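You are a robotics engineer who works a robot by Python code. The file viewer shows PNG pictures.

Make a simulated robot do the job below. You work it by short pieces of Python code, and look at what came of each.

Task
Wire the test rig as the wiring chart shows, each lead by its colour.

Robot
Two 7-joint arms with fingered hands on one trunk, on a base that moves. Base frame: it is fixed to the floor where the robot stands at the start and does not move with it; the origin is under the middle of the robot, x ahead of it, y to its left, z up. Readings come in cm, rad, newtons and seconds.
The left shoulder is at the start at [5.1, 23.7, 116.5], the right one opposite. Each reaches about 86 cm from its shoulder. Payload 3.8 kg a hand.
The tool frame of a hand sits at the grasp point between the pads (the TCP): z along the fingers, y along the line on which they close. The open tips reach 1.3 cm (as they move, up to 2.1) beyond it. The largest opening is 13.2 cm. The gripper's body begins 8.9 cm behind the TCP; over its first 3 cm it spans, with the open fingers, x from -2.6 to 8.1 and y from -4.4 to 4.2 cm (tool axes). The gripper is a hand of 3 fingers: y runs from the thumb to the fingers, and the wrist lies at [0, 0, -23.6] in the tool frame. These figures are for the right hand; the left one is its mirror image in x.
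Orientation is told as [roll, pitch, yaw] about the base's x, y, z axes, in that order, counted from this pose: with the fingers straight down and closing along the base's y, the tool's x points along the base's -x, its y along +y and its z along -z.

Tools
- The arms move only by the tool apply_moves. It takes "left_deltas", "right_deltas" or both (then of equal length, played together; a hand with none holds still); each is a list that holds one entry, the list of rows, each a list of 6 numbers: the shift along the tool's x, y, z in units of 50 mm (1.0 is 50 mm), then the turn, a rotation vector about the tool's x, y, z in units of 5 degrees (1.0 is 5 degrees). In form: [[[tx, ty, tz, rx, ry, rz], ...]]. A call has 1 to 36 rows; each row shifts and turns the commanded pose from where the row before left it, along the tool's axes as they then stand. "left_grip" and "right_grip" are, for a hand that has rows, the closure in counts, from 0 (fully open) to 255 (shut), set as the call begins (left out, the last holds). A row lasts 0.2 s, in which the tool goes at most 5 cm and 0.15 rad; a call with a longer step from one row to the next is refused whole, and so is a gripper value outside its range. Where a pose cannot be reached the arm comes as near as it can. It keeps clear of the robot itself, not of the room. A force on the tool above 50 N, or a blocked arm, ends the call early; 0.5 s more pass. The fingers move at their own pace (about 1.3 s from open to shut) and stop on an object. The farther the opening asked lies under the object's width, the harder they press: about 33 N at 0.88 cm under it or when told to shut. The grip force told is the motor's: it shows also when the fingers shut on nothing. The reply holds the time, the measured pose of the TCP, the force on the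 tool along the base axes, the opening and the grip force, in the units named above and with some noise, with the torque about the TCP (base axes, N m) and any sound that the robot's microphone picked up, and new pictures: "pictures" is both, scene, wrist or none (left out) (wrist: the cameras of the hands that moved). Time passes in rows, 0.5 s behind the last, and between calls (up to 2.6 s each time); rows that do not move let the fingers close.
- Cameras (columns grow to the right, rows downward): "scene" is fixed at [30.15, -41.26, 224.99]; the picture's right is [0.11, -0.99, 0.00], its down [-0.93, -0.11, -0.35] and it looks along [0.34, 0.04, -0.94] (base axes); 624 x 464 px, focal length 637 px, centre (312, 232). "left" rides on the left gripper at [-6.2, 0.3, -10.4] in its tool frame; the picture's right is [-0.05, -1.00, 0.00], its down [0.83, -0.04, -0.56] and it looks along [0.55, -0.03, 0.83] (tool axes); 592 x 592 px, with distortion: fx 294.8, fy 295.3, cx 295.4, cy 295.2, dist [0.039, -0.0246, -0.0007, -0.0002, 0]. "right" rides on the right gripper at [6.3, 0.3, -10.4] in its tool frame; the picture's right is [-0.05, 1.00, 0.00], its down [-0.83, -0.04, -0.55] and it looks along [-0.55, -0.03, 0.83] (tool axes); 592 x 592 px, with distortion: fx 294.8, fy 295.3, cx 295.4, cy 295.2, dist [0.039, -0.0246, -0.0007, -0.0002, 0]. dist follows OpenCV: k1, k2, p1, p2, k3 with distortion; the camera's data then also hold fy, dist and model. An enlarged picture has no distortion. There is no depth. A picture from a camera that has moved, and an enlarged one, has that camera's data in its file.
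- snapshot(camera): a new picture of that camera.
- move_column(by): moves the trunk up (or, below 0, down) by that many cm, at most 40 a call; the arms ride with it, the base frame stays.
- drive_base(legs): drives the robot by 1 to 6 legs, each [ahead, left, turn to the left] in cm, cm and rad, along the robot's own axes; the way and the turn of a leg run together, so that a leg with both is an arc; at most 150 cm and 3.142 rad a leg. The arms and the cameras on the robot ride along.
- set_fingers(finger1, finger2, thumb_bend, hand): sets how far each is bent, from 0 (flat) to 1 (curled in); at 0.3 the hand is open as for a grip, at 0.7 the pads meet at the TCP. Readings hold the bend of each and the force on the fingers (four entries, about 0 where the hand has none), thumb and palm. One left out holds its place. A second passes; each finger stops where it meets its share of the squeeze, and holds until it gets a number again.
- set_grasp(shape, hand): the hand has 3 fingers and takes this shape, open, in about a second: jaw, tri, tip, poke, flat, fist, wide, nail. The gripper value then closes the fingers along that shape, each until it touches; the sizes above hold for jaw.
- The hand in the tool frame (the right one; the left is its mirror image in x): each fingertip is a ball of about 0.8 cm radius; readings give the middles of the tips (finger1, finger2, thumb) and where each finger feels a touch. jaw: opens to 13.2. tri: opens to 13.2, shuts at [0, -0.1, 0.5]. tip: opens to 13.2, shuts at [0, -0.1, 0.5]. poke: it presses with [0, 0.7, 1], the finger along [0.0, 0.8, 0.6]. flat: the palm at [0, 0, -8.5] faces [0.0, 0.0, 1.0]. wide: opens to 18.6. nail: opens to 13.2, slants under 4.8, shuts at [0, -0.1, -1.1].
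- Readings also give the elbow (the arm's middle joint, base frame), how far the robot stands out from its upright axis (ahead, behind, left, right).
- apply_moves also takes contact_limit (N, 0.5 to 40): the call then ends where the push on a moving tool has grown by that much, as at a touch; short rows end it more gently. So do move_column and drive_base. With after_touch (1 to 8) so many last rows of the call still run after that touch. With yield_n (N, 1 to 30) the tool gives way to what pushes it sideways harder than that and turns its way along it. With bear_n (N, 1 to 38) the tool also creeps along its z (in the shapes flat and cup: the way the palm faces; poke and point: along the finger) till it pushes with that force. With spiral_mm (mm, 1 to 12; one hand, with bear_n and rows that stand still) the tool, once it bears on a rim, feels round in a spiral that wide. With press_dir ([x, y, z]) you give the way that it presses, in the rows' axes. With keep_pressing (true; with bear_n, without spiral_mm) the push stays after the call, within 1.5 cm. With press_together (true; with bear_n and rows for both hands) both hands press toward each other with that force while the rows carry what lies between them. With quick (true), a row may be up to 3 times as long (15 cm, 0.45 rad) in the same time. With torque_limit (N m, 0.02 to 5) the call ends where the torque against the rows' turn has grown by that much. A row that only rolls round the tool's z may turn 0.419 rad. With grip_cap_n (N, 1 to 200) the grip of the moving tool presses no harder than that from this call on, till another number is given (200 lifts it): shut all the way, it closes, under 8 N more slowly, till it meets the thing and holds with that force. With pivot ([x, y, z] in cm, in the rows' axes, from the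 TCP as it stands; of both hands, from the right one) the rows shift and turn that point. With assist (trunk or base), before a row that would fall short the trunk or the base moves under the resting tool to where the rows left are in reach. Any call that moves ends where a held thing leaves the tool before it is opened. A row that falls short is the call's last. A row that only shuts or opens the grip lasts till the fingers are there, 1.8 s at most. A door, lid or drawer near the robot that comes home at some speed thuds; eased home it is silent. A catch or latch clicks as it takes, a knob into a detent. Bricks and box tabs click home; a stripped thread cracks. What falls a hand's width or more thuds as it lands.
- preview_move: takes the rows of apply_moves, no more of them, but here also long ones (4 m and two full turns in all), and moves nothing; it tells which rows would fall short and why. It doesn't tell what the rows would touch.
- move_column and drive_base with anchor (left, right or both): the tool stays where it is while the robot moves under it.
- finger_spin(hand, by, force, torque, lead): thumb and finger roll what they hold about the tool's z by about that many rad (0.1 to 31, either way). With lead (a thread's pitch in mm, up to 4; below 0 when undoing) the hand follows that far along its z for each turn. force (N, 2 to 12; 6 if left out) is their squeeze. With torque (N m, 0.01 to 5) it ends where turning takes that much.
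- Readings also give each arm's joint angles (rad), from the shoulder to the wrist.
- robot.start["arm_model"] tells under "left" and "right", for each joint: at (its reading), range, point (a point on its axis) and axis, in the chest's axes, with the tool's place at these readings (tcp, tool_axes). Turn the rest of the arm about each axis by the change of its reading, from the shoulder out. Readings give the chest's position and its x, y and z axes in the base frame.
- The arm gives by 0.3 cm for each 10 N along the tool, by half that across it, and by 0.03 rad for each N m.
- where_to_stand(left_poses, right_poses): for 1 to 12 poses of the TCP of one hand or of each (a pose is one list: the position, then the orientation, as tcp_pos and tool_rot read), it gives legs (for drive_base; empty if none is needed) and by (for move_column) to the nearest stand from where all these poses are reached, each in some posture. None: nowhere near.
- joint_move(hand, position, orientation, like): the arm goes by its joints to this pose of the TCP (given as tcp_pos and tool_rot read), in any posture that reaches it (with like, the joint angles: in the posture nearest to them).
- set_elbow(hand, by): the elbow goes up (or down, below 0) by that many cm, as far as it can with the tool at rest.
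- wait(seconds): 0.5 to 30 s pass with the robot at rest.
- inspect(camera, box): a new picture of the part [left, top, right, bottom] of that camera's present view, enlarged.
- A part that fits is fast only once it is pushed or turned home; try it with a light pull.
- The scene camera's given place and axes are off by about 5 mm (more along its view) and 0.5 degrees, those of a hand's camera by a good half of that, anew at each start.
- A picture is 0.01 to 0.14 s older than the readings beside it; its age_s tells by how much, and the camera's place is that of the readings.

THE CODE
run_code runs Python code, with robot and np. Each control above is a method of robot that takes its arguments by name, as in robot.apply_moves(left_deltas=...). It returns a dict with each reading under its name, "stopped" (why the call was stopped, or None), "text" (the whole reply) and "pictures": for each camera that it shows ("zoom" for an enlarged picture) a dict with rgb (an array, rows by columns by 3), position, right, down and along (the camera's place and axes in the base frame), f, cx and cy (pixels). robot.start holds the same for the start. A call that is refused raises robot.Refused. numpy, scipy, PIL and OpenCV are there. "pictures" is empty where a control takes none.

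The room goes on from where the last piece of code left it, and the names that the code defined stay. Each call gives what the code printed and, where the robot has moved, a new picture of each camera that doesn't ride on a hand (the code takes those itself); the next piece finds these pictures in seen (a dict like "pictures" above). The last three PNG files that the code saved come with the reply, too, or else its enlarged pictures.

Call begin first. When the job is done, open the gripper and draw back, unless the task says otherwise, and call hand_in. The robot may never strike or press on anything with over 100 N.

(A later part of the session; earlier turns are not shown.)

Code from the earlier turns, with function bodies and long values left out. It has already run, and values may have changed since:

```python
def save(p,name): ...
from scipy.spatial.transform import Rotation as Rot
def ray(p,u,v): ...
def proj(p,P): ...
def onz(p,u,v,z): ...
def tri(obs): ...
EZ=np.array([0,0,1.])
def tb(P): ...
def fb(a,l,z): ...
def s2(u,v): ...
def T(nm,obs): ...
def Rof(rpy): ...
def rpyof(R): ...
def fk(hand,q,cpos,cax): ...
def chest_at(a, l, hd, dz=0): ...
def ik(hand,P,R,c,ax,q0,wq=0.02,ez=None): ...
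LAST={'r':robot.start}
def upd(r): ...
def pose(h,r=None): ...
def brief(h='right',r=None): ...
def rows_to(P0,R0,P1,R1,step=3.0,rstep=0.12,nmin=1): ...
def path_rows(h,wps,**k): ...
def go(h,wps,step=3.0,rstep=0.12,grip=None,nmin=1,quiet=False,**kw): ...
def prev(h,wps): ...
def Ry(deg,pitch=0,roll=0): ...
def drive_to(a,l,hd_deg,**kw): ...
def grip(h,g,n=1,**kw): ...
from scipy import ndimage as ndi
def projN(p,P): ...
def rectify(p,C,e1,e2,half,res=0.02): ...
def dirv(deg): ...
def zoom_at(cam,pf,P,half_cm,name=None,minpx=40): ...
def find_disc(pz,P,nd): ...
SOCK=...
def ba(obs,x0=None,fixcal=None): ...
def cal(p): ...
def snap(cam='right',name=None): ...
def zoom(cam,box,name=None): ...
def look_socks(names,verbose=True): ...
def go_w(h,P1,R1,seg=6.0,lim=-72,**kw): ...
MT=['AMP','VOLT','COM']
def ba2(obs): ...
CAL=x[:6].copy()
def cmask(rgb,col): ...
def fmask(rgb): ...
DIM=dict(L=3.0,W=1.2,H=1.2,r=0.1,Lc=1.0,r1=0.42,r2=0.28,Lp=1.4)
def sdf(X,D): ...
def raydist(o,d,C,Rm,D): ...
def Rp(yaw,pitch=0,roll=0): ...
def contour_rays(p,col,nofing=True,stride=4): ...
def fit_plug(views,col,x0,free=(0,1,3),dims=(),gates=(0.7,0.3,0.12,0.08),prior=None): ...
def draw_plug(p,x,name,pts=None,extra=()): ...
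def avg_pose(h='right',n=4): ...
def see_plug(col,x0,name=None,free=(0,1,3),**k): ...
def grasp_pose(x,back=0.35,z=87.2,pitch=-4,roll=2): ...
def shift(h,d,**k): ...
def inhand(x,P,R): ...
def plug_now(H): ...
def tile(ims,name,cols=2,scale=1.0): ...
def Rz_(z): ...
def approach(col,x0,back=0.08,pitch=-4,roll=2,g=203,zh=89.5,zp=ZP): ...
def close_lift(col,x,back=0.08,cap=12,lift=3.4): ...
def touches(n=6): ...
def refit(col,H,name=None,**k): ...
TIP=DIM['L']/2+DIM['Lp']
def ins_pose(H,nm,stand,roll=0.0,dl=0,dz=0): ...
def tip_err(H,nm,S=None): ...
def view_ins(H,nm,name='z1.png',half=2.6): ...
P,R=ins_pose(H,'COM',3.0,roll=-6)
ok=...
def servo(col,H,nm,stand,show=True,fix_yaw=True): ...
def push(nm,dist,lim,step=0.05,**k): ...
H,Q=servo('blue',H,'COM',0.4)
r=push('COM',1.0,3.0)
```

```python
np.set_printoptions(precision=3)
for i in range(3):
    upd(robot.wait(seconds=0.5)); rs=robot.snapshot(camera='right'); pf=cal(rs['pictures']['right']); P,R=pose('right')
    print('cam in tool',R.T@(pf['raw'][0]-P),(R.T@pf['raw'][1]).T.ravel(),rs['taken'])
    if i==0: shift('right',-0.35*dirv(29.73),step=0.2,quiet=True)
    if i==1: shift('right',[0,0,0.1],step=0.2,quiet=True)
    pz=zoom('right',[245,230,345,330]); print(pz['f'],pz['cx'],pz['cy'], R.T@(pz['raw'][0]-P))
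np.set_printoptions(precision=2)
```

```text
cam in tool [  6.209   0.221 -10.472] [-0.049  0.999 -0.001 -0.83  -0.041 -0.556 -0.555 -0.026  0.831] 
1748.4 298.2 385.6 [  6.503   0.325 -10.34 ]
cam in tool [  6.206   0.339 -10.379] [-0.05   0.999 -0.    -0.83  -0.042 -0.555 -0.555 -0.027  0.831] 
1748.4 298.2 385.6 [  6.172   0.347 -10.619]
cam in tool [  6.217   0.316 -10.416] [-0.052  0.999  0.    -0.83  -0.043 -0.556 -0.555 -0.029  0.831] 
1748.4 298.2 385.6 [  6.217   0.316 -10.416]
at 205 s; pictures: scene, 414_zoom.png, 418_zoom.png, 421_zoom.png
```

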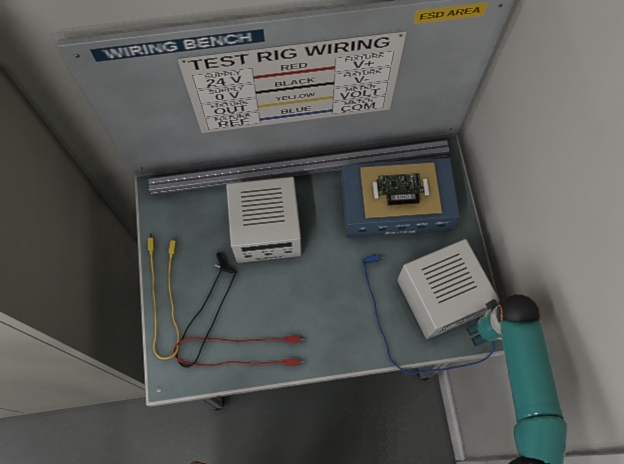

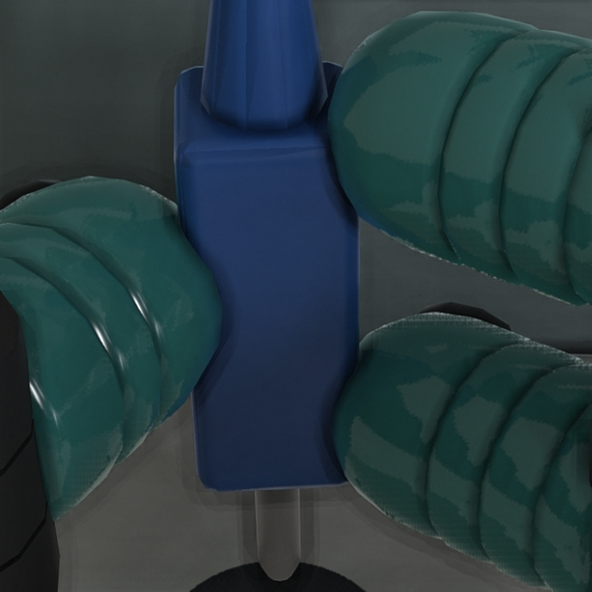

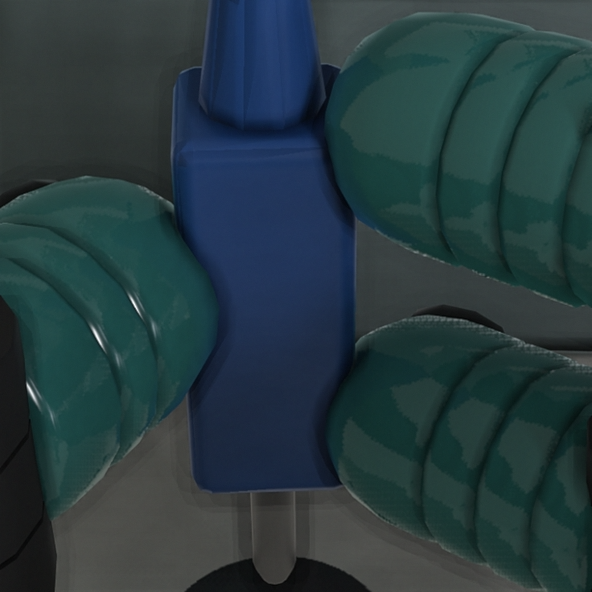

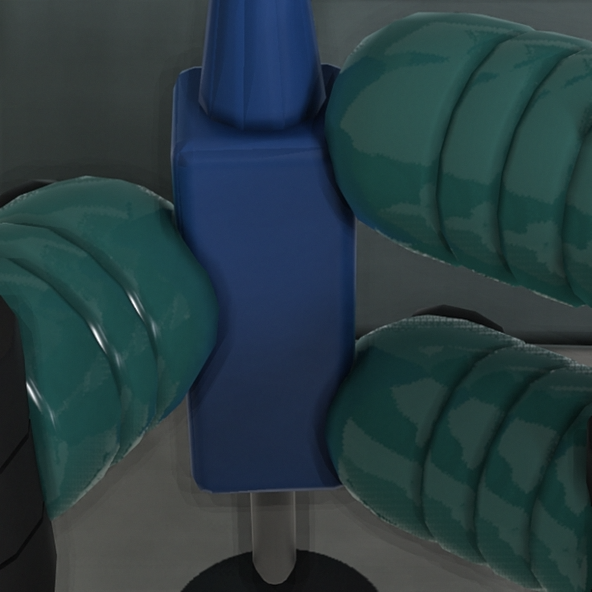

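```python
MP=np.array([6.28,0.30,-10.41]); MR=Rot.from_matrix(np.array([[-0.0505,0.9987,0.],[-0.8303,-0.042,-0.5556],[-0.555,-0.028,0.8314]]).T).as_matrix()
FUS={}
def pose(h,r=None):
    r=r or LAST['r']
    if h=='right' and FUS.get('r') is r: return FUS['P'].copy(),FUS['R'].copy()
    return np.array(r[h+'_tcp_pos'],float),Rof(r[h+'_tool_rot'])
def cal(p):
    r=LAST['r']
    if FUS.get('r') is not r:
        P1,R1=np.array(r['right_tcp_pos'],float),Rof(r['right_tool_rot'])
        M=np.array([p['right'],p['down'],p['along']]).T; R2=M@MR.T
        R=Rot.from_matrix(np.array([R1,R2])).mean().as_matrix(); P2=np.array(p['position'])-R@MP
        FUS.update(r=r,P=(P1+P2)/2,R=R)
    P,R=FUS['P'],FUS['R']; q=dict(p); M=R@MR; pos=P+R@MP
    q['raw']=(pos,M); q['position']=pos+M@CAL[:3]; q['right'],q['down'],q['along']=(M@Rot.from_rotvec(CAL[3:]).as_matrix()).T; q['cal']=True
    return q
upd(robot.wait(seconds=0.5)); H=refit('blue',H); view_ins(H,'COM','z0.png')
shift('right',[0,0,0.19],step=0.2,quiet=True)
r=push('COM',1.0,3.0)
upd(robot.wait(seconds=0.5)); view_ins(H,'COM','z1.png'); touches(2)
```

```text
plug [ 62.63 -74.84  89.27  29.64  -0.06  -6.  ] tb [  5.49 -73.82  89.27] rms 0.021 [111]
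held [-0.17 -0.15  0.72] axis [-1.   -0.04  0.08]
tip px [291.21 304.79] sock px [300.57 339.2 ] err [-0.45 -0.07  0.02] -0.08671428508418444 -0.06407875957881116
moved 0.65 F(n,l,z) [-1.17 -0.03 -0.1 ] ff [5.3, 6.2, 0.1, 0.0, 11.0, 0.1] gap 0.91 stopped in row 19 (right hand): the forc []
tip px [291.06 339.1 ] sock px [301.13 302.02] err [ 0.23 -0.08  0.24] 0.06668207525154557 -0.06053150964653195
tips [[1.18, 1.01, 0.4], [-1.17, 1.04, 0.53], [0.0, -1.33, 0.42]] touch [[1.19, 0.6, 0.41], [-1.02, 0.48, 0.52], [-0.02, -0.69, 0.32]] F [-0.8   0.4  -0.15] [5.2, 6.1, 0.0, 0.0, 10.9, 0.0] gap 0.91
at 212 s; pictures: scene, z0.png, z1.png
```

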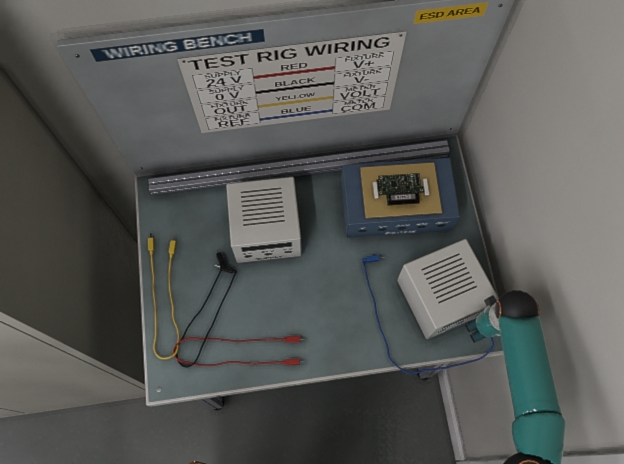

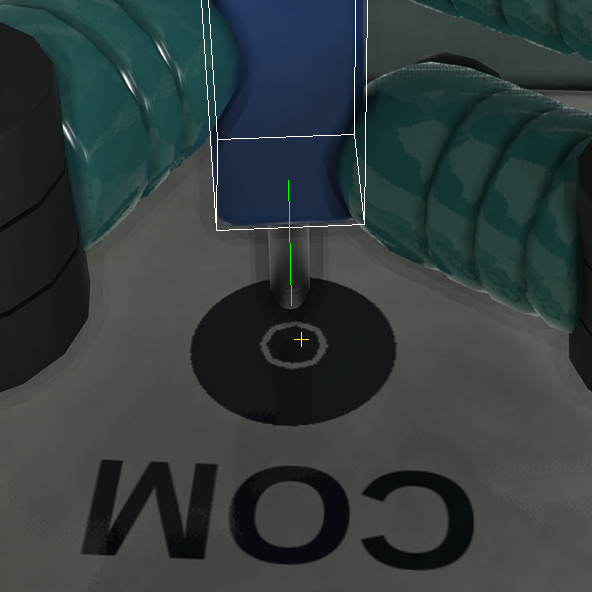

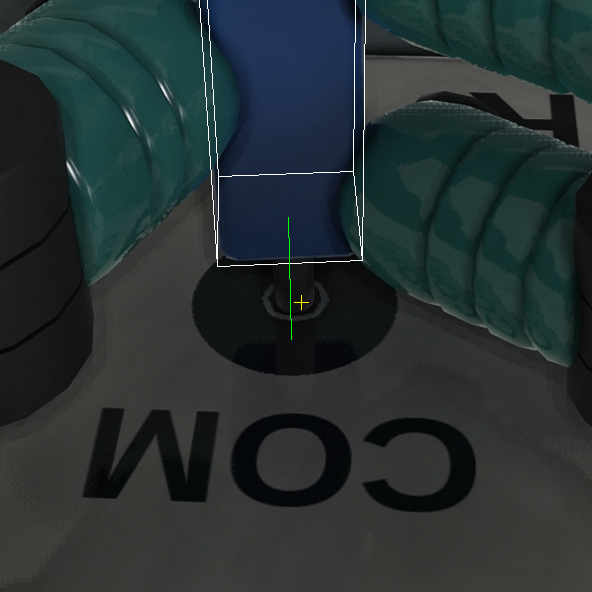

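```python
r=push('COM',0.75,8.0); print(r['text'].split('\n')[-1]); print(r.get('right_touch'))
upd(robot.wait(seconds=0.5)); view_ins(H,'COM','z1.png'); touches(2); save(snap(),'r.png')
```

```text
moved 0.46 F(n,l,z) [-6.83  0.33  1.8 ] ff [5.2, 5.6, 0.0, 0.0, 11.0, 0.0] gap 0.87  []
chest axes: [[0.9659, 0.1316, -0.2229], [-0.1349, 0.9909, 0.0001], [0.2208, 0.0299, 0.9749]]
[[1.11, 0.61, 0.38], [-1.12, 0.56, 0.47], [0.0, -0.72, 0.35]]
tip px [293.85 349.22] sock px [301.69 289.93] err [ 0.65 -0.08  0.08] -0.05946377194267427 0.16107997104534816
tips [[1.24, 1.21, 0.35], [-1.17, 1.04, 0.53], [0.0, -1.33, 0.42]] touch [[1.18, 0.62, 0.4], [-1.1, 0.48, 0.5], [0.02, -0.64, 0.4]] F [-5.8  -2.15  1.5 ] [5.0, 6.0, 0.0, 0.0, 10.7, 0.1] gap 0.87
at 217 s; pictures: scene, z1.png, r.png
```

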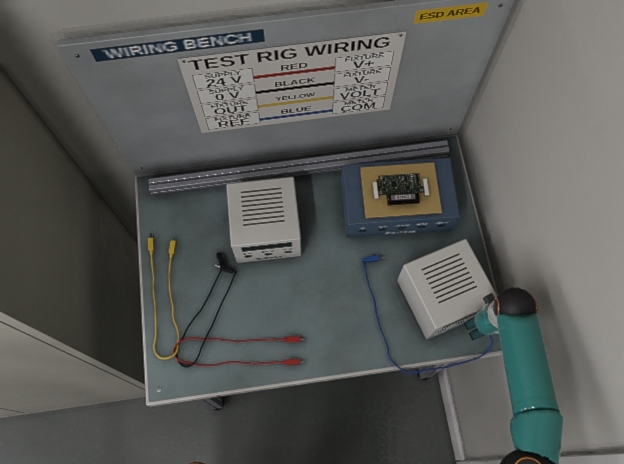

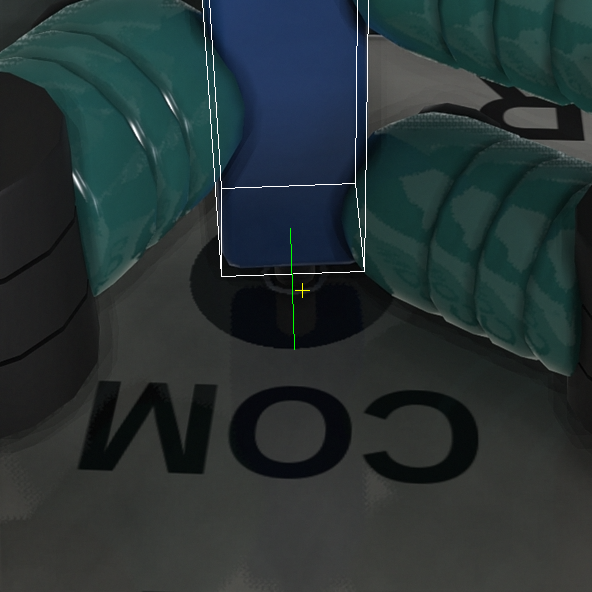

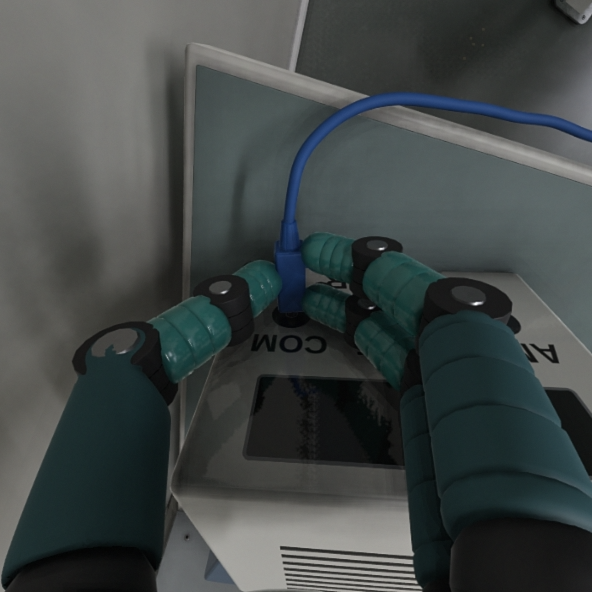

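```python
DIM.update(L=3.0,W=1.2,H=1.2,r1=0.42,r2=0.28,Lp=1.42); ZP=85.72; TIP=DIM['L']/2+DIM['Lp']
shift('right',-0.12*dirv(29.73),step=0.1,quiet=True); touches(1)
grip('right',215,n=2); touches(1)
def fit_in_socket(col,nm,name='z0.png',d0=0.8):
    # plug on the socket's axis: find its depth and the sideways offset
    S,nd=SOCK[nm]; C=S+(d0-TIP)*dirv(nd)
    x,pz=see_plug(col,list(C)+[nd,0,0],name,free=(0,1,3))
    d=x[:3]-S; print('depth',round(d@dirv(nd)+TIP,2),'lat',round(d@dirv(nd+90),2),'yaw',round(x[3]-nd,1))
    return x,pz
x,pz=fit_in_socket('blue','COM')
P,R=pose('right'); print(R.T@(x[:3]-P))
```

```text
tips [[1.24, 1.21, 0.35], [-1.17, 1.04, 0.53], [0.0, -1.33, 0.42]] touch [[1.21, 0.6, 0.39], [-1.16, 0.49, 0.53], [-0.01, -0.69, 0.38]] F [-4.5 -2.5 -0.3] [5.1, 5.5, 0.0, 0.0, 10.5, 0.0] gap 0.86
grip 215 gap 1.9 gf 0.0 tips [[1.27, 1.85, 0.48], [-1.14, 1.81, 0.4], [0.03, -1.93, 0.43]] bend [0.64, 0.64, 0.64] ff [0.1, 0.1, 0.1, 0.1, 0.1, 0.1] None
tips [[1.27, 1.85, 0.48], [-1.14, 1.81, 0.4], [0.03, -1.93, 0.43]] touch [[nan, nan, nan], [nan, nan, nan], [nan, nan, nan]] F [ 0.3 -0.3  1.3] [0.0, 0.0, 0.0, 0.0, 0.0, 0.1] gap 1.97
plug [ 64.05 -73.97  89.25  29.63   0.     0.  ] tb [  7.08 -73.35  89.25] rms 0.033 [158]
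depth 1.23 lat -0.02 yaw -0.1
[-0.6  -0.13  1.01]
at 220 s; pictures: scene, z0.png
```

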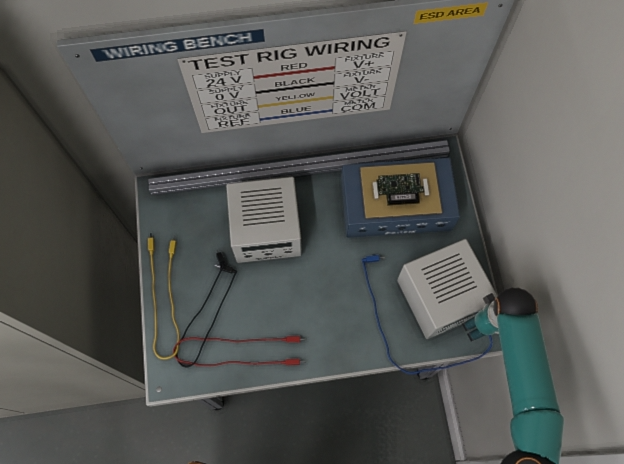

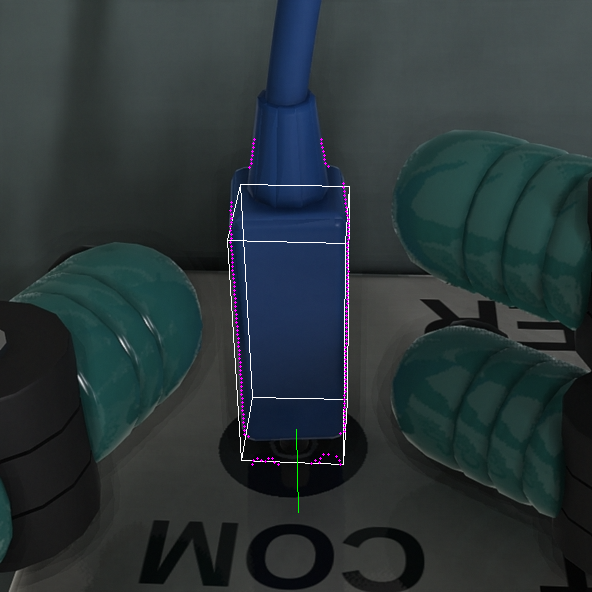

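```python
def cmask(rgb,col):
    f=ndi.gaussian_filter(np.asarray(rgb).astype(float),(0.8,0.8,0)); R,G,B_=f[...,0],f[...,1],f[...,2]; s=R+G+B_+15
    if col=='blue': return ((B_-G)/s>0.085)&(B_>36)
    if col=='red': return ((R-G)/s>0.12)&(R>36)
    if col=='yellow': return ((R-B_)/s>0.12)&((R-G)/s<0.16)&(R>45)
    if col=='black': return ((G-R)/s<0.022)&(s<150)
def fit_in_socket(col,nm,name='z0.png',d0=0.85,roll=0):
    S,nd=SOCK[nm]; C=S+(d0-TIP)*dirv(nd)
    x,pz=see_plug(col,list(C)+[nd,0,roll],name,free=(0,1,3),gates=(0.4,0.2,0.1,0.08))
    d=x[:3]-S; print('depth',round(d@dirv(nd)+TIP,2),'lat',round(d@dirv(nd+90),2),'yaw',round(x[3]-nd,1))
    return x,pz
def regrip_pose(x,nm,back=0.5,pitch=-12,roll=0,up=0.1):
    nd=SOCK[nm][1]; R=Ry(nd,pitch,roll); mid=x[:3]-back*dirv(nd)+up*EZ
    return mid-R@np.array([0,-0.07,0.45]),R
x,pz=fit_in_socket('blue','COM',roll=-6)
P,R=regrip_pose(x,'COM',roll=-5)
go('right',[(P,R)],step=0.3,rstep=0.04,contact_limit=3); upd(robot.wait(seconds=0.5))
x,pz=fit_in_socket('blue','COM','z1.png',roll=-6); P,R=pose('right'); print(R.T@(x[:3]-P))
```

```text
plug [ 63.81 -74.14  89.25  29.42   0.    -6.  ] tb [  6.8  -73.45  89.25] rms 0.016 [191]
depth 0.93 lat -0.05 yaw -0.3
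t=221.7 right tcp [ 63.41 -74.2   89.79] tb [  6.4  -73.41  89.79] rpy [ -5.16 -12.15  29.68] F [ 0.  -0.2 -0.1] gap 1.97 gf 0.1 elb [-26.56 -65.55 122.52] q [ 1.26  1.71 -1.4   1.41  1.86 -0.99 -1.99] STOP: None
plug [ 63.69 -74.16  89.25  29.5    0.    -6.  ] tb [  6.68 -73.44  89.25] rms 0.018 [180]
depth 0.82 lat -0.01 yaw -0.2
[-0.13 -0.05  0.61]
at 222 s; pictures: scene, z0.png, z1.png
```

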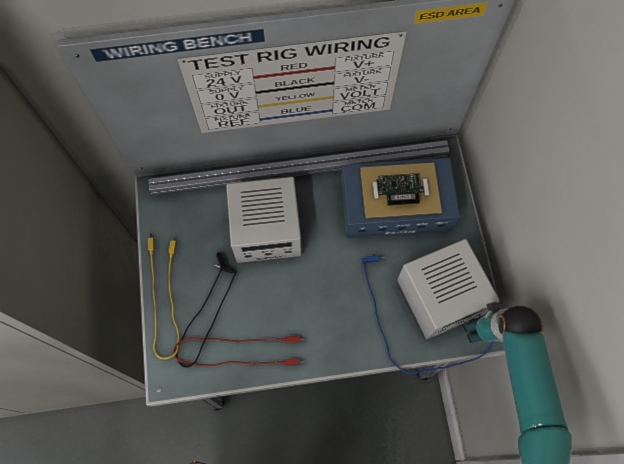

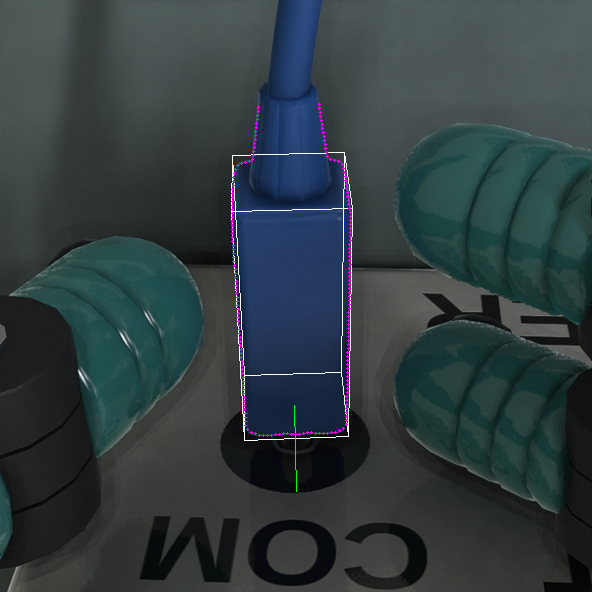

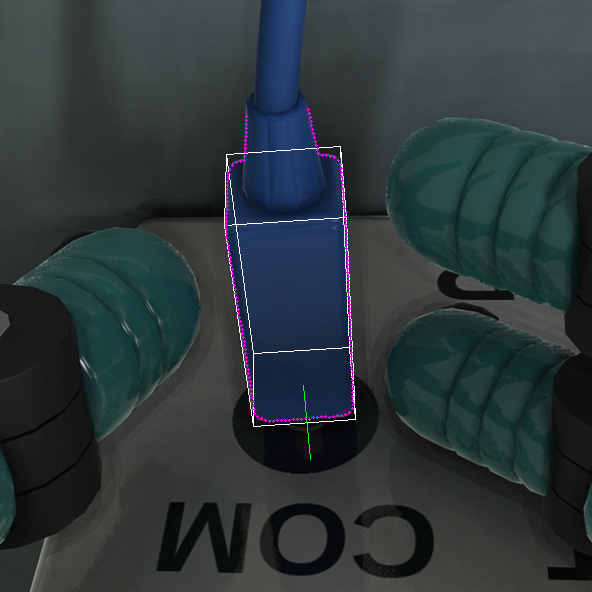

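```python
def adjust_regrip(col,nm,back=0.5,up=0.1,roll=0,name='z0.png'):
    upd(robot.wait(seconds=0.5)); x,pz=fit_in_socket(col,nm,name,roll=roll); P,R=pose('right'); nd=SOCK[nm][1]
    d=x[:3]-back*dirv(nd)+up*EZ-(P+R@np.array([0,-0.07,0.45])); print('adj',np.array([d@dirv(nd),d@dirv(nd+90),d[2]]))
    return d,x
d,x=adjust_regrip('blue','COM',roll=-6)
shift('right',d,step=0.2,quiet=True)
d,x=adjust_regrip('blue','COM',roll=-6)
if np.linalg.norm(d)<0.2:
    r=grip('right',255,n=1,grip_cap_n=14); print(r.get('right_touch'),r['right_wrist_force'])
    r=push('COM',1.1,14.0,step=0.08); print(r.get('right_touch')); print(r['text'].split('\n')[-2:])
    touches(1); x,pz=fit_in_socket('blue','COM','z1.png',d0=1.3,roll=-6)
```

```text
plug [ 63.7  -74.15  89.25  29.49   0.    -6.  ] tb [  6.69 -73.43  89.25] rms 0.017 [180]
depth 0.83 lat -0.0 yaw -0.2
adj [-0.33  0.   -0.03]
plug [ 63.65 -74.19  89.25  29.44   0.    -6.  ] tb [  6.64 -73.46  89.25] rms 0.023 [177]
depth 0.77 lat -0.01 yaw -0.3
adj [0.03 0.07 0.12]
grip 255 gap 0.73 gf 14.3 tips [[1.22, 1.17, 0.52], [-1.14, 1.2, 0.66], [0.0, -1.17, 0.36]] bend [0.68, 0.67, 0.68] ff [5.3, 6.5, 0.0, 0.1, 11.3, 0.0] None
[[1.12, 0.59, 0.51], [-1.14, 0.76, 0.55], [0.07, -0.57, 0.45]] [-0.4, 1.1, 0.1]
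moved 0.48 F(n,l,z) [-9.08  1.85  1.  ] ff [6.2, 8.6, 0.0, 0.0, 12.9, 0.1] gap 0.79  ['heard: snap']
[[1.11, 0.55, 0.55], [-1.16, 0.74, 0.48], [-0.02, -0.49, 0.45]]
['chest axes: [[0.9659, 0.1318, -0.2227], [-0.1352, 0.9908, 0.0001], [0.2207, 0.03, 0.9749]]', 'heard: snap']
tips [[1.22, 1.17, 0.52], [-1.2, 1.26, 0.48], [0.0, -1.17, 0.36]] touch [[1.17, 0.66, 0.49], [-1.17, 0.67, 0.46], [-0.06, -0.58, 0.47]] F [-7.9 -2.4  0.2] [6.6, 8.2, 0.0, 0.0, 13.0, 0.0] gap 0.79
plug [ 64.03 -73.95  89.25  30.6    0.    -6.  ] tb [  7.07 -73.32  89.25] rms 0.021 [110]
depth 1.23 lat 0.01 yaw 0.9
at 229 s; pictures: scene, z0.png, z1.png
```

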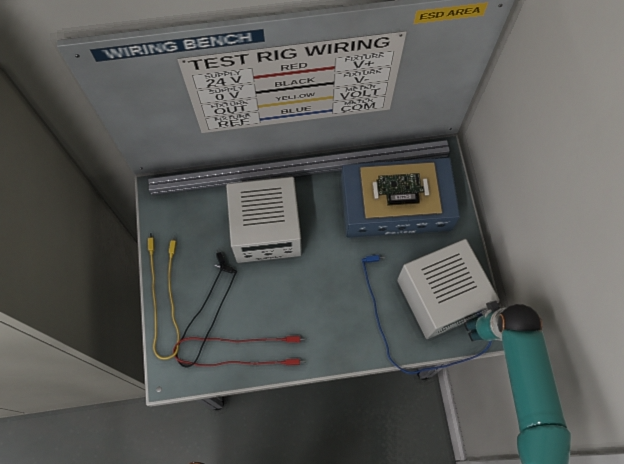

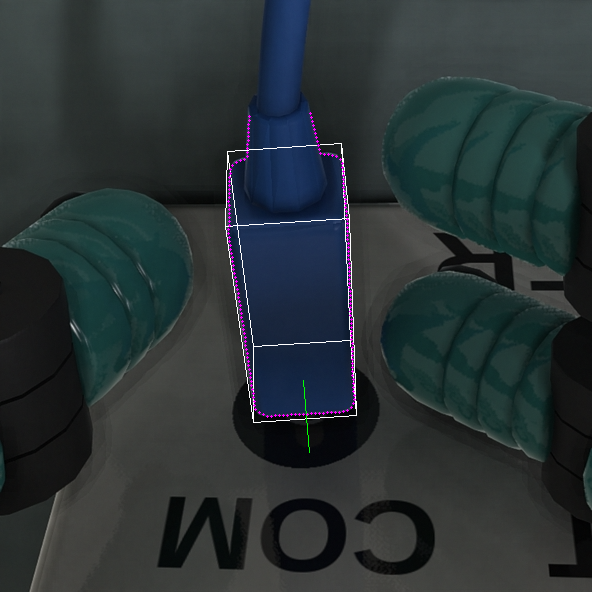

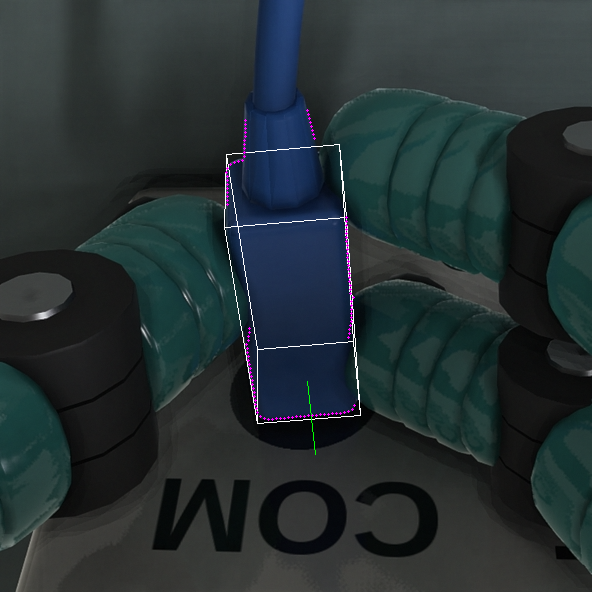

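```python
r=push('COM',0.35,5.0,step=0.05); print(r.get('right_touch'))
touches(1); x,pz=fit_in_socket('blue','COM','z0.png',d0=1.3,roll=-6)
for i in range(3):
    shift('right',-0.3*dirv(29.73),step=0.1,quiet=True); r=upd(robot.wait(seconds=0.5)); F=np.array(r['right_wrist_force'])@dirv(29.73); print('F',round(F,1),pose('right')[0])
    if F>-3: break
```

```text
moved 0.31 F(n,l,z) [-12.13   0.13   0.2 ] ff [6.5, 8.7, 0.0, 0.0, 13.4, 0.0] gap 0.79  []
[[1.1, 0.67, 0.52], [-1.23, 0.78, 0.49], [-0.06, -0.51, 0.37]]
tips [[1.22, 1.17, 0.52], [-1.2, 1.26, 0.48], [0.0, -1.17, 0.36]] touch [[1.09, 0.63, 0.55], [-1.33, 0.79, 0.45], [-0.05, -0.51, 0.45]] F [-10.5  -4.7   0.8] [6.6, 8.9, 0.1, 0.0, 13.3, 0.0] gap 0.79
plug [ 64.26 -73.91  89.25  30.5    0.    -6.  ] tb [  7.3  -73.34  89.25] rms 0.019 [106]
depth 1.45 lat -0.07 yaw 0.8
F -7.9 [ 63.79 -74.    89.65]
F -4.3 [ 63.76 -74.    89.64]
F 0.8 [ 63.55 -74.21  89.68]
at 235 s; pictures: scene, z0.png
```

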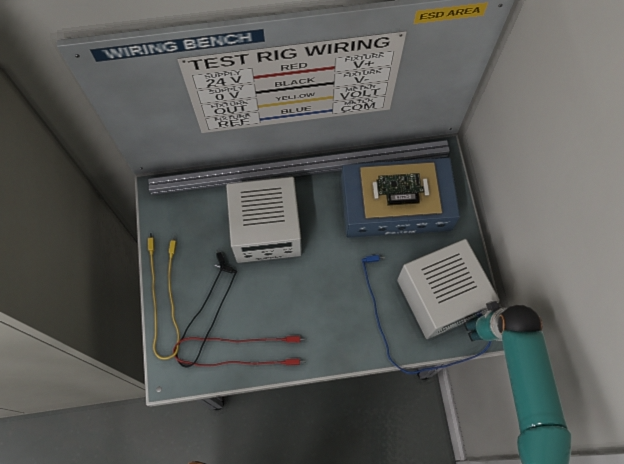

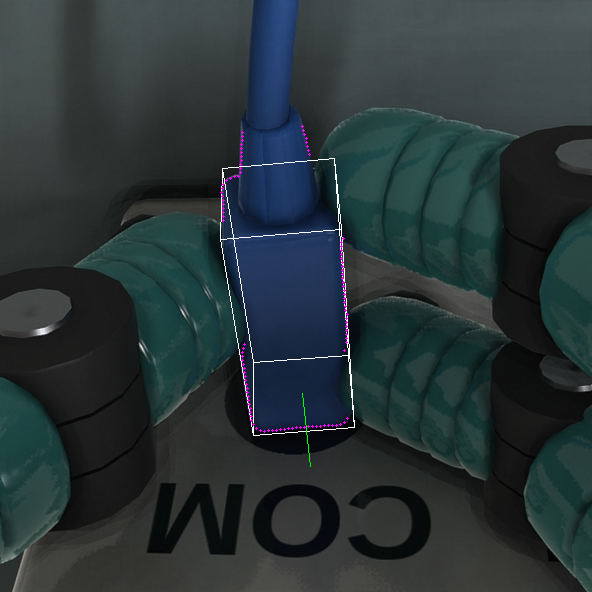

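```python
shift('right',-0.13*dirv(29.73),step=0.1,quiet=True); r=upd(robot.wait(seconds=0.5)); print('pull F',np.array(r['right_wrist_force'])@dirv(29.73),[l for l in r['text'].split('\n') if 'heard' in l])
shift('right',0.13*dirv(29.73),step=0.1,quiet=True)
grip('right',212,n=2)
shift('right',-0.4*dirv(29.73)+[0,0,2.5],step=0.7,contact_limit=3)
shift('right',[0,0,9],step=2,contact_limit=4)
go('right',[(SOCK['COM'][0]+[0,0,12]+2.0*dirv(29.73)+2.5*dirv(29.73+90),Ry(29.7,0,-3))],step=1.5,contact_limit=4)
upd(robot.wait(seconds=0.5)); pf=snap('right','r.png'); pz=zoom_at('right',pf,SOCK['COM'][0]-1*dirv(29.73),3,'z0.png')
look_socks(['AMP','VOLT'])
```

```text
pull F 4.750517288436152 []
grip 212 gap 2.19 gf 0.0 tips [[1.25, 1.86, 0.5], [-1.23, 2.04, 0.48], [0.0, -1.96, 0.52]] bend [0.63, 0.63, 0.64] ff [0.1, 0.1, 0.0, 0.0, 0.0, 0.0] None
t=239.6 right tcp [ 63.14 -74.64  92.22] tb [  6.03 -73.76  92.22] rpy [ -5.16 -12.2   29.79] F [0.3 0.2 0.2] gap 2.19 gf 0.1 elb [-26.76 -65.23 123.41] q [ 1.28  1.74 -1.36  1.42  1.86 -1.04 -2.  ] STOP: None
t=243.7 right tcp [ 63.09 -74.43 101.22] tb [  6.04 -73.55 101.22] rpy [ -5.16 -12.2   29.79] F [0.1 0.3 1. ] gap 2.19 gf 0.0 elb [-28.01 -65.   125.18] q [ 1.39  1.8  -1.24  1.4   1.85 -1.28 -1.99] STOP: None
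t=246.4 right tcp [ 66.03 -70.11 101.38] tb [  9.97 -70.11 101.38] rpy [-3.04  0.11 29.74] F [ 0.5  0.  -0.1] gap 2.19 gf 0.1 elb [-19.59 -63.34 123.34] q [ 1.54  1.51 -1.28  1.18  1.71 -1.58 -1.92] STOP: None
   AMP [ 61.01 -65.25  88.77] d [-0.03  0.05 -0.48] 0.936 0.011
   VOLT [ 63.31 -69.27  88.89] d [ 0.04 -0.06 -0.36] 0.927 0.01
at 247 s; pictures: scene, r.png, z0.png
```

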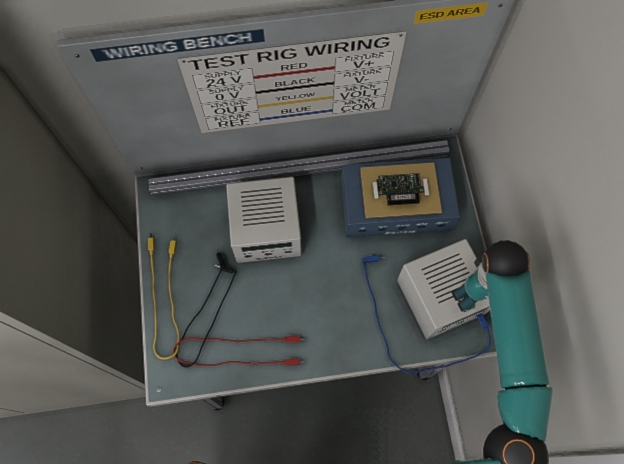

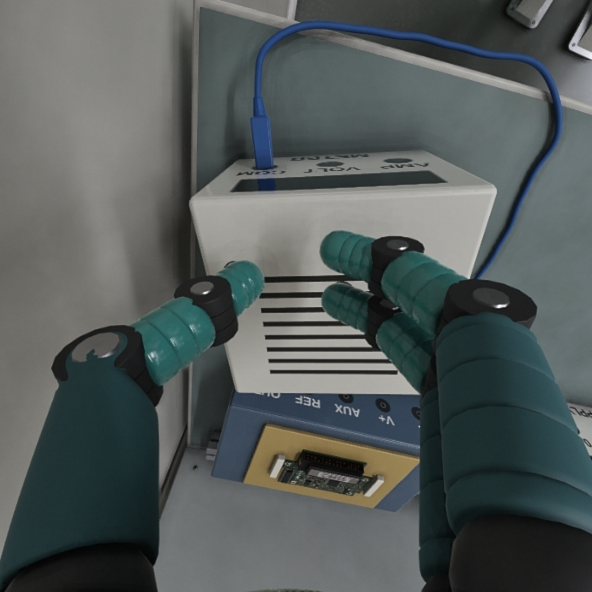

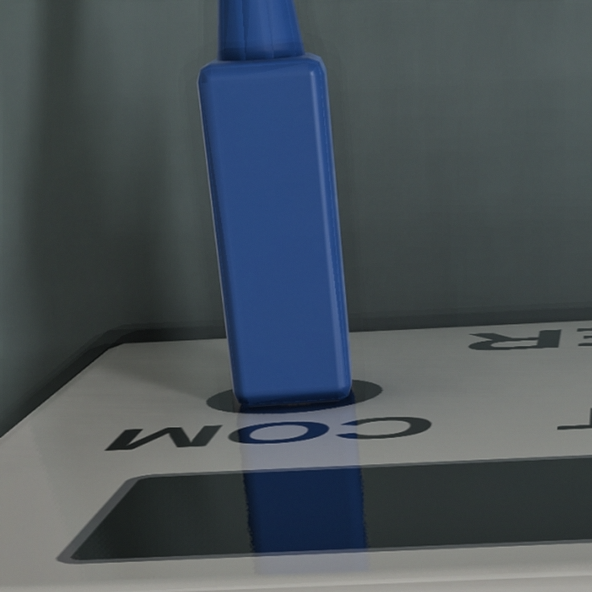

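```python
go_w('right',fb(11,-58,104),Ry(10),seg=15)
go_w('right',fb(12,-45,104),Ry(-30),seg=15)
drive_to(-26,-14,8)
go_w('right',fb(22,-49,95),Ry(-80,-4,2),seg=15,grip=195)
upd(robot.wait(seconds=0.5)); p=snap('right','r.png')
```

```text
t=248.4 right tcp [ 63.96 -58.32 103.88] tb [ 10.95 -58.18 103.88] rpy [ 0.11 -0.06  9.74] F [-0.3  1.1  0.2] gap 2.19 gf 0.2 elb [-18.04 -63.01 123.99] q [ 1.65  1.51 -1.2   1.48  1.77 -1.68 -1.23] STOP: None
t=250.0 right tcp [ 61.49 -45.02 104.15] tb [ 11.93 -44.69 104.15] rpy [ -0.23  -0.11 -29.68] F [0.3 1.8 0.7] gap 2.19 gf 0.0 elb [-13.34 -59.86 124.24] q [ 1.76  1.35 -1.23  1.69  1.8  -1.67 -0.16] STOP: None
base [-25.6  -13.91   0.  ] 7.734930234266114 None
t=251.7 right tcp [ 69.81 -47.41 104.04] tb [ 19.37 -49.11 104.04] rpy [ -0.17  -0.11 -29.68] F [0.2 0.7 0.6] gap 2.19 gf 0.0 elb [ -6.23 -64.47 124.29] q [ 1.76  1.35 -1.23  1.69  1.8  -1.67 -0.16] STOP: None
t=251.7 left tcp [23.13 20.11 71.89] tb [-8.72 28.03 71.89] rpy [ -0.06   0.06 108.  ] F [-0.1  0.6  0.2] gap 2.87 gf 0.0 elb [-12.26  40.14 122.64] q [ 0.67  1.9  -1.72  2.37 -2.64  0.53  1.46] STOP: None
t=253.6 right tcp [ 72.31 -46.76  95.06] tb [ 21.95 -49.11  95.06] rpy [  1.6   -3.84 -80.33] F [-0.3 -0.5  0.3] gap 3.12 gf 0.0 elb [ -3.71 -63.64 121.13] q [ 1.66  1.25 -1.34  1.67  1.63 -1.5   0.75] STOP: None
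at 254 s; pictures: scene, r.png
```

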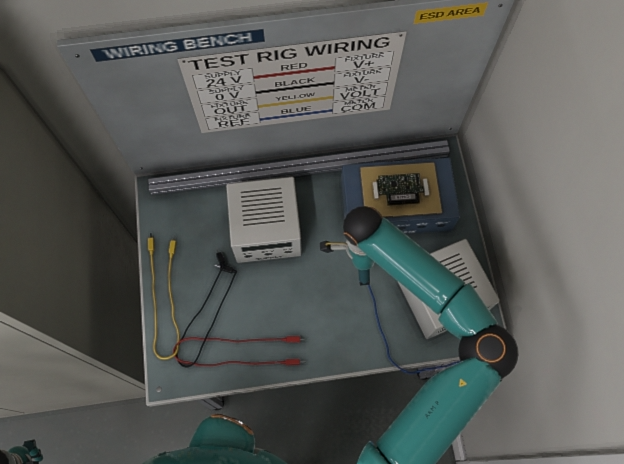

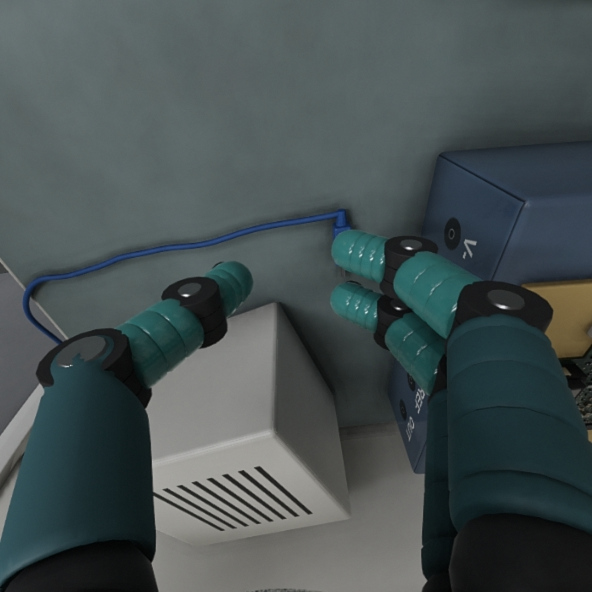

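```python
C=onz(p,343,240,ZP+0.3); C[2]=ZP; print(tb(C))
go('right',[(C+[0,0,7.5]-0.8*dirv(10.9),Ry(-80,-4,2))],grip=203); upd(robot.wait(seconds=0.5))
b2,pz=see_plug('blue',list(C)+[-82,0,0],'z0.png',gates=(1.0,0.6,0.3,0.12,0.08))
print('to fixture',(SOCK['V-'][0]-b2[:3])@dirv(10.89))
```

```text
[ 25.41 -52.27  85.72]
t=255.0 right tcp [ 75.64 -49.13  93.12] tb [ 24.58 -52.24  93.12] rpy [  2.29  -4.24 -80.1 ] F [ 0.9  0.1 -0.7] gap 2.64 gf 0.0 elb [ -2.9  -63.29 119.5 ] q [ 1.62  1.22 -1.35  1.53  1.6  -1.46  0.63] STOP: None
plug [ 76.53 -49.47  85.72 -75.86   0.     0.  ] tb [ 25.35 -52.79  85.72] rms 0.017 [195]
to fixture 5.721309189813207
at 255 s; pictures: scene, z0.png
```

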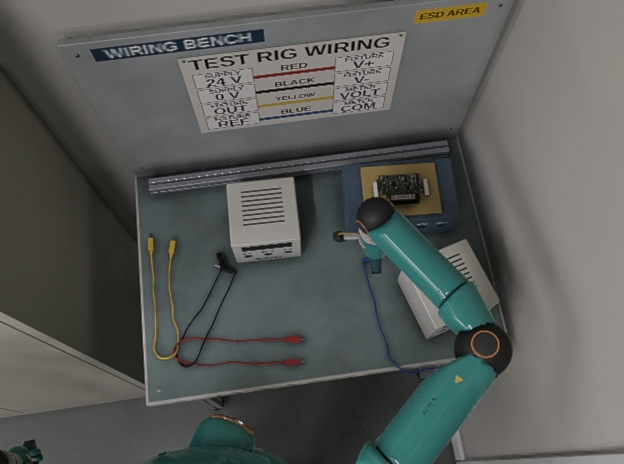

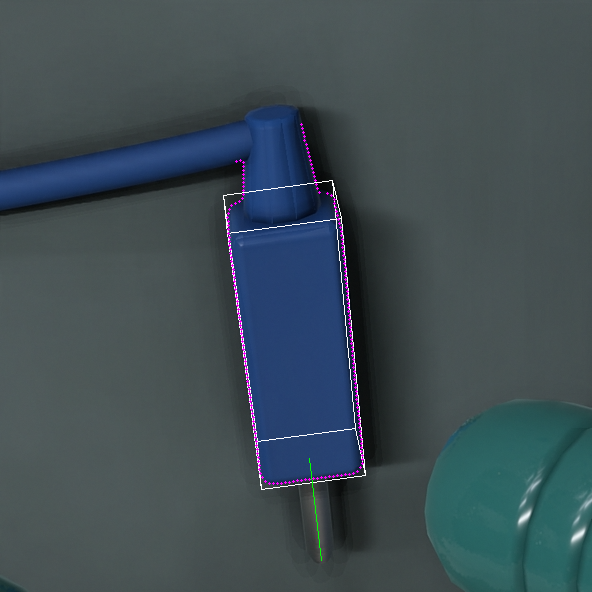

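```python
def approach(col,x0,back=0.0,pitch=-4,roll=2,g=203,zh=89.5):
    x=np.array(x0,float)
    P,R=grasp_pose(x,back,zh,pitch,roll); r=go('right',[(P,R)],grip=g,step=1.0,quiet=True,contact_limit=3); print(r['stopped']); upd(robot.wait(seconds=0.5))
    x,pz=see_plug(col,x,'z0.png')
    P,R=grasp_pose(x,back,87.3,pitch,roll); r=go('right',[(P,R)],step=0.5,quiet=True,contact_limit=3); print(r['stopped'])
    r=shift('right',[0,0,-1.1],step=0.1,contact_limit=2.0); print(r.get('right_touch'),r['right_finger forces'])
    x,pz=see_plug(col,x,'z1.png'); P,R=pose('right'); c=R.T@(x[:3]-P)
    print('in tool',c,'yaw off',x[3]-np.degrees(rpyof(R)[2]))
    return x
b2=approach('blue',b2,g=211)
```

```text
None
plug [ 76.58 -49.46  85.72 -75.74   0.     0.  ] tb [ 25.41 -52.8   85.72] rms 0.018 [192]
None
t=262.5 right tcp [ 76.58 -49.4   86.53] tb [ 25.42 -52.74  86.53] rpy [  1.78  -4.3  -75.8 ] F [-0.3  0.   1.8] gap 2.11 gf 0.1 elb [ -2.11 -62.55 116.6 ] q [ 1.53  1.15 -1.39  1.45  1.55 -1.35  0.53] STOP: stopped in row 11 (right hand): the force on the tool changed by as much as was asked; the commanded pose now lies on the row's line, as far along as the tool got
[None, None, [0.46, -2.25, 1.45]] [0.1, 0.0, 0.0, 0.0, 1.7, 0.0]
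plug [ 76.44 -49.45  85.72 -75.84   0.     0.  ] tb [ 25.27 -52.76  85.72] rms 0.018 [184]
in tool [ 0.06 -0.14  0.82] yaw off -0.012503356340175742
at 262 s; pictures: scene, z0.png, z1.png
```

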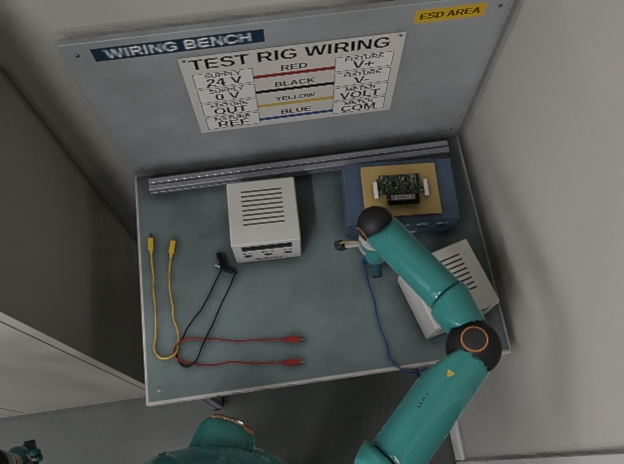

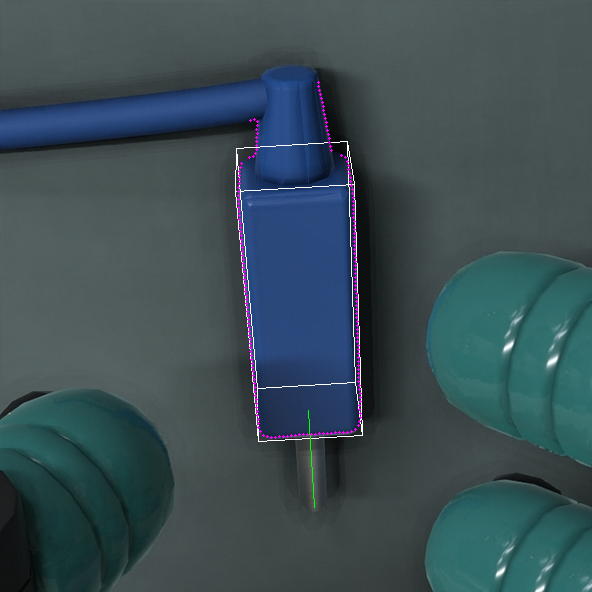

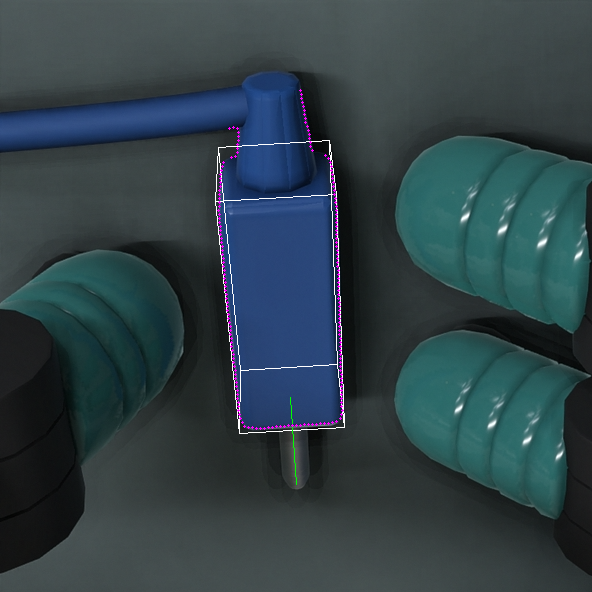

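```python
ZP=85.63
def close_lift(col,x,back=0.15,cap=12,lift=3.5):
    x=x.copy(); x[2]=pose('right')[0][2]-0.96
    x,pz=see_plug(col,x); P,R=pose('right'); c=R.T@(x[:3]-P); print('c',c)
    d=R@np.array([c[0]+back,c[1]+0.09,0]); d[2]=0.0
    if np.linalg.norm(d)>0.06: shift('right',d,quiet=True)
    r=grip('right',255,n=1,grip_cap_n=cap); touches(2)
    x[2]=pose('right')[0][2]-0.96
    x,pz=see_plug(col,x,'z0.png'); P,R=pose('right'); H=inhand(x,P,R); print('held',H['c'],'axis',H['R'][:,0])
    r=shift('right',[0,0,lift],step=0.8); touches(1)
    return refit(col,H,'z1.png')
def refit(col,H,name=None,**k):
    pf=snap('right')
    x,pz=see_plug(col,plug_now(H),name,**k); P,R=pose('right'); H=inhand(x,P,R); print('held',H['c'],'axis',H['R'][:,0]); return H
H=close_lift('blue',b2)
```

```text
plug [ 76.47 -49.55  85.59 -75.95   0.     0.  ] tb [ 25.27 -52.86  85.59] rms 0.013 [186]
c [-0.04 -0.15  0.96]
grip 255 gap 0.72 gf 11.9 tips [[1.22, 1.16, 0.49], [-1.21, 1.03, 0.45], [0.0, -1.36, 0.43]] bend [0.68, 0.69, 0.67] ff [5.5, 5.2, 0.0, 0.0, 12.5, 0.0] None
tips [[1.22, 1.16, 0.49], [-1.2, 1.06, 0.48], [0.03, -1.35, 0.38]] touch [[1.18, 0.54, 0.42], [-1.19, 0.5, 0.53], [0.13, -0.8, 0.51]] F [-0.75 -0.6   1.25] [6.1, 5.8, 0.0, 0.0, 13.3, 0.1] gap 0.71
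plug [ 76.38 -49.7   85.6  -75.25   0.     0.  ] tb [ 25.15 -52.98  85.6 ] rms 0.016 [109]
held [-0.11 -0.2   0.97] axis [-1.    0.01  0.07]
t=266.7 right tcp [ 76.53 -49.26  90.15] tb [ 25.4  -52.59  90.15] rpy [  1.83  -4.24 -75.75] F [ 0.2  0.1 -0.4] gap 0.7 gf 11.6 elb [ -2.46 -62.67 118.14] q [ 1.58  1.18 -1.36  1.47  1.57 -1.42  0.53] STOP: None
tips [[1.22, 1.16, 0.49], [-1.2, 1.06, 0.48], [0.03, -1.35, 0.38]] touch [[1.1, 0.55, 0.49], [-1.2, 0.51, 0.45], [-0.04, -0.67, 0.47]] F [ 0.6  0.4 -0.2] [6.0, 5.9, 0.0, 0.1, 11.9, 0.0] gap 0.7
plug [ 76.5  -49.48  89.15 -75.1    0.01   0.04] tb [ 25.32 -52.8   89.15] rms 0.02 [118]
held [-0.12 -0.19  0.97] axis [-1.    0.01  0.07]
at 267 s; pictures: scene, z0.png, z1.png
```

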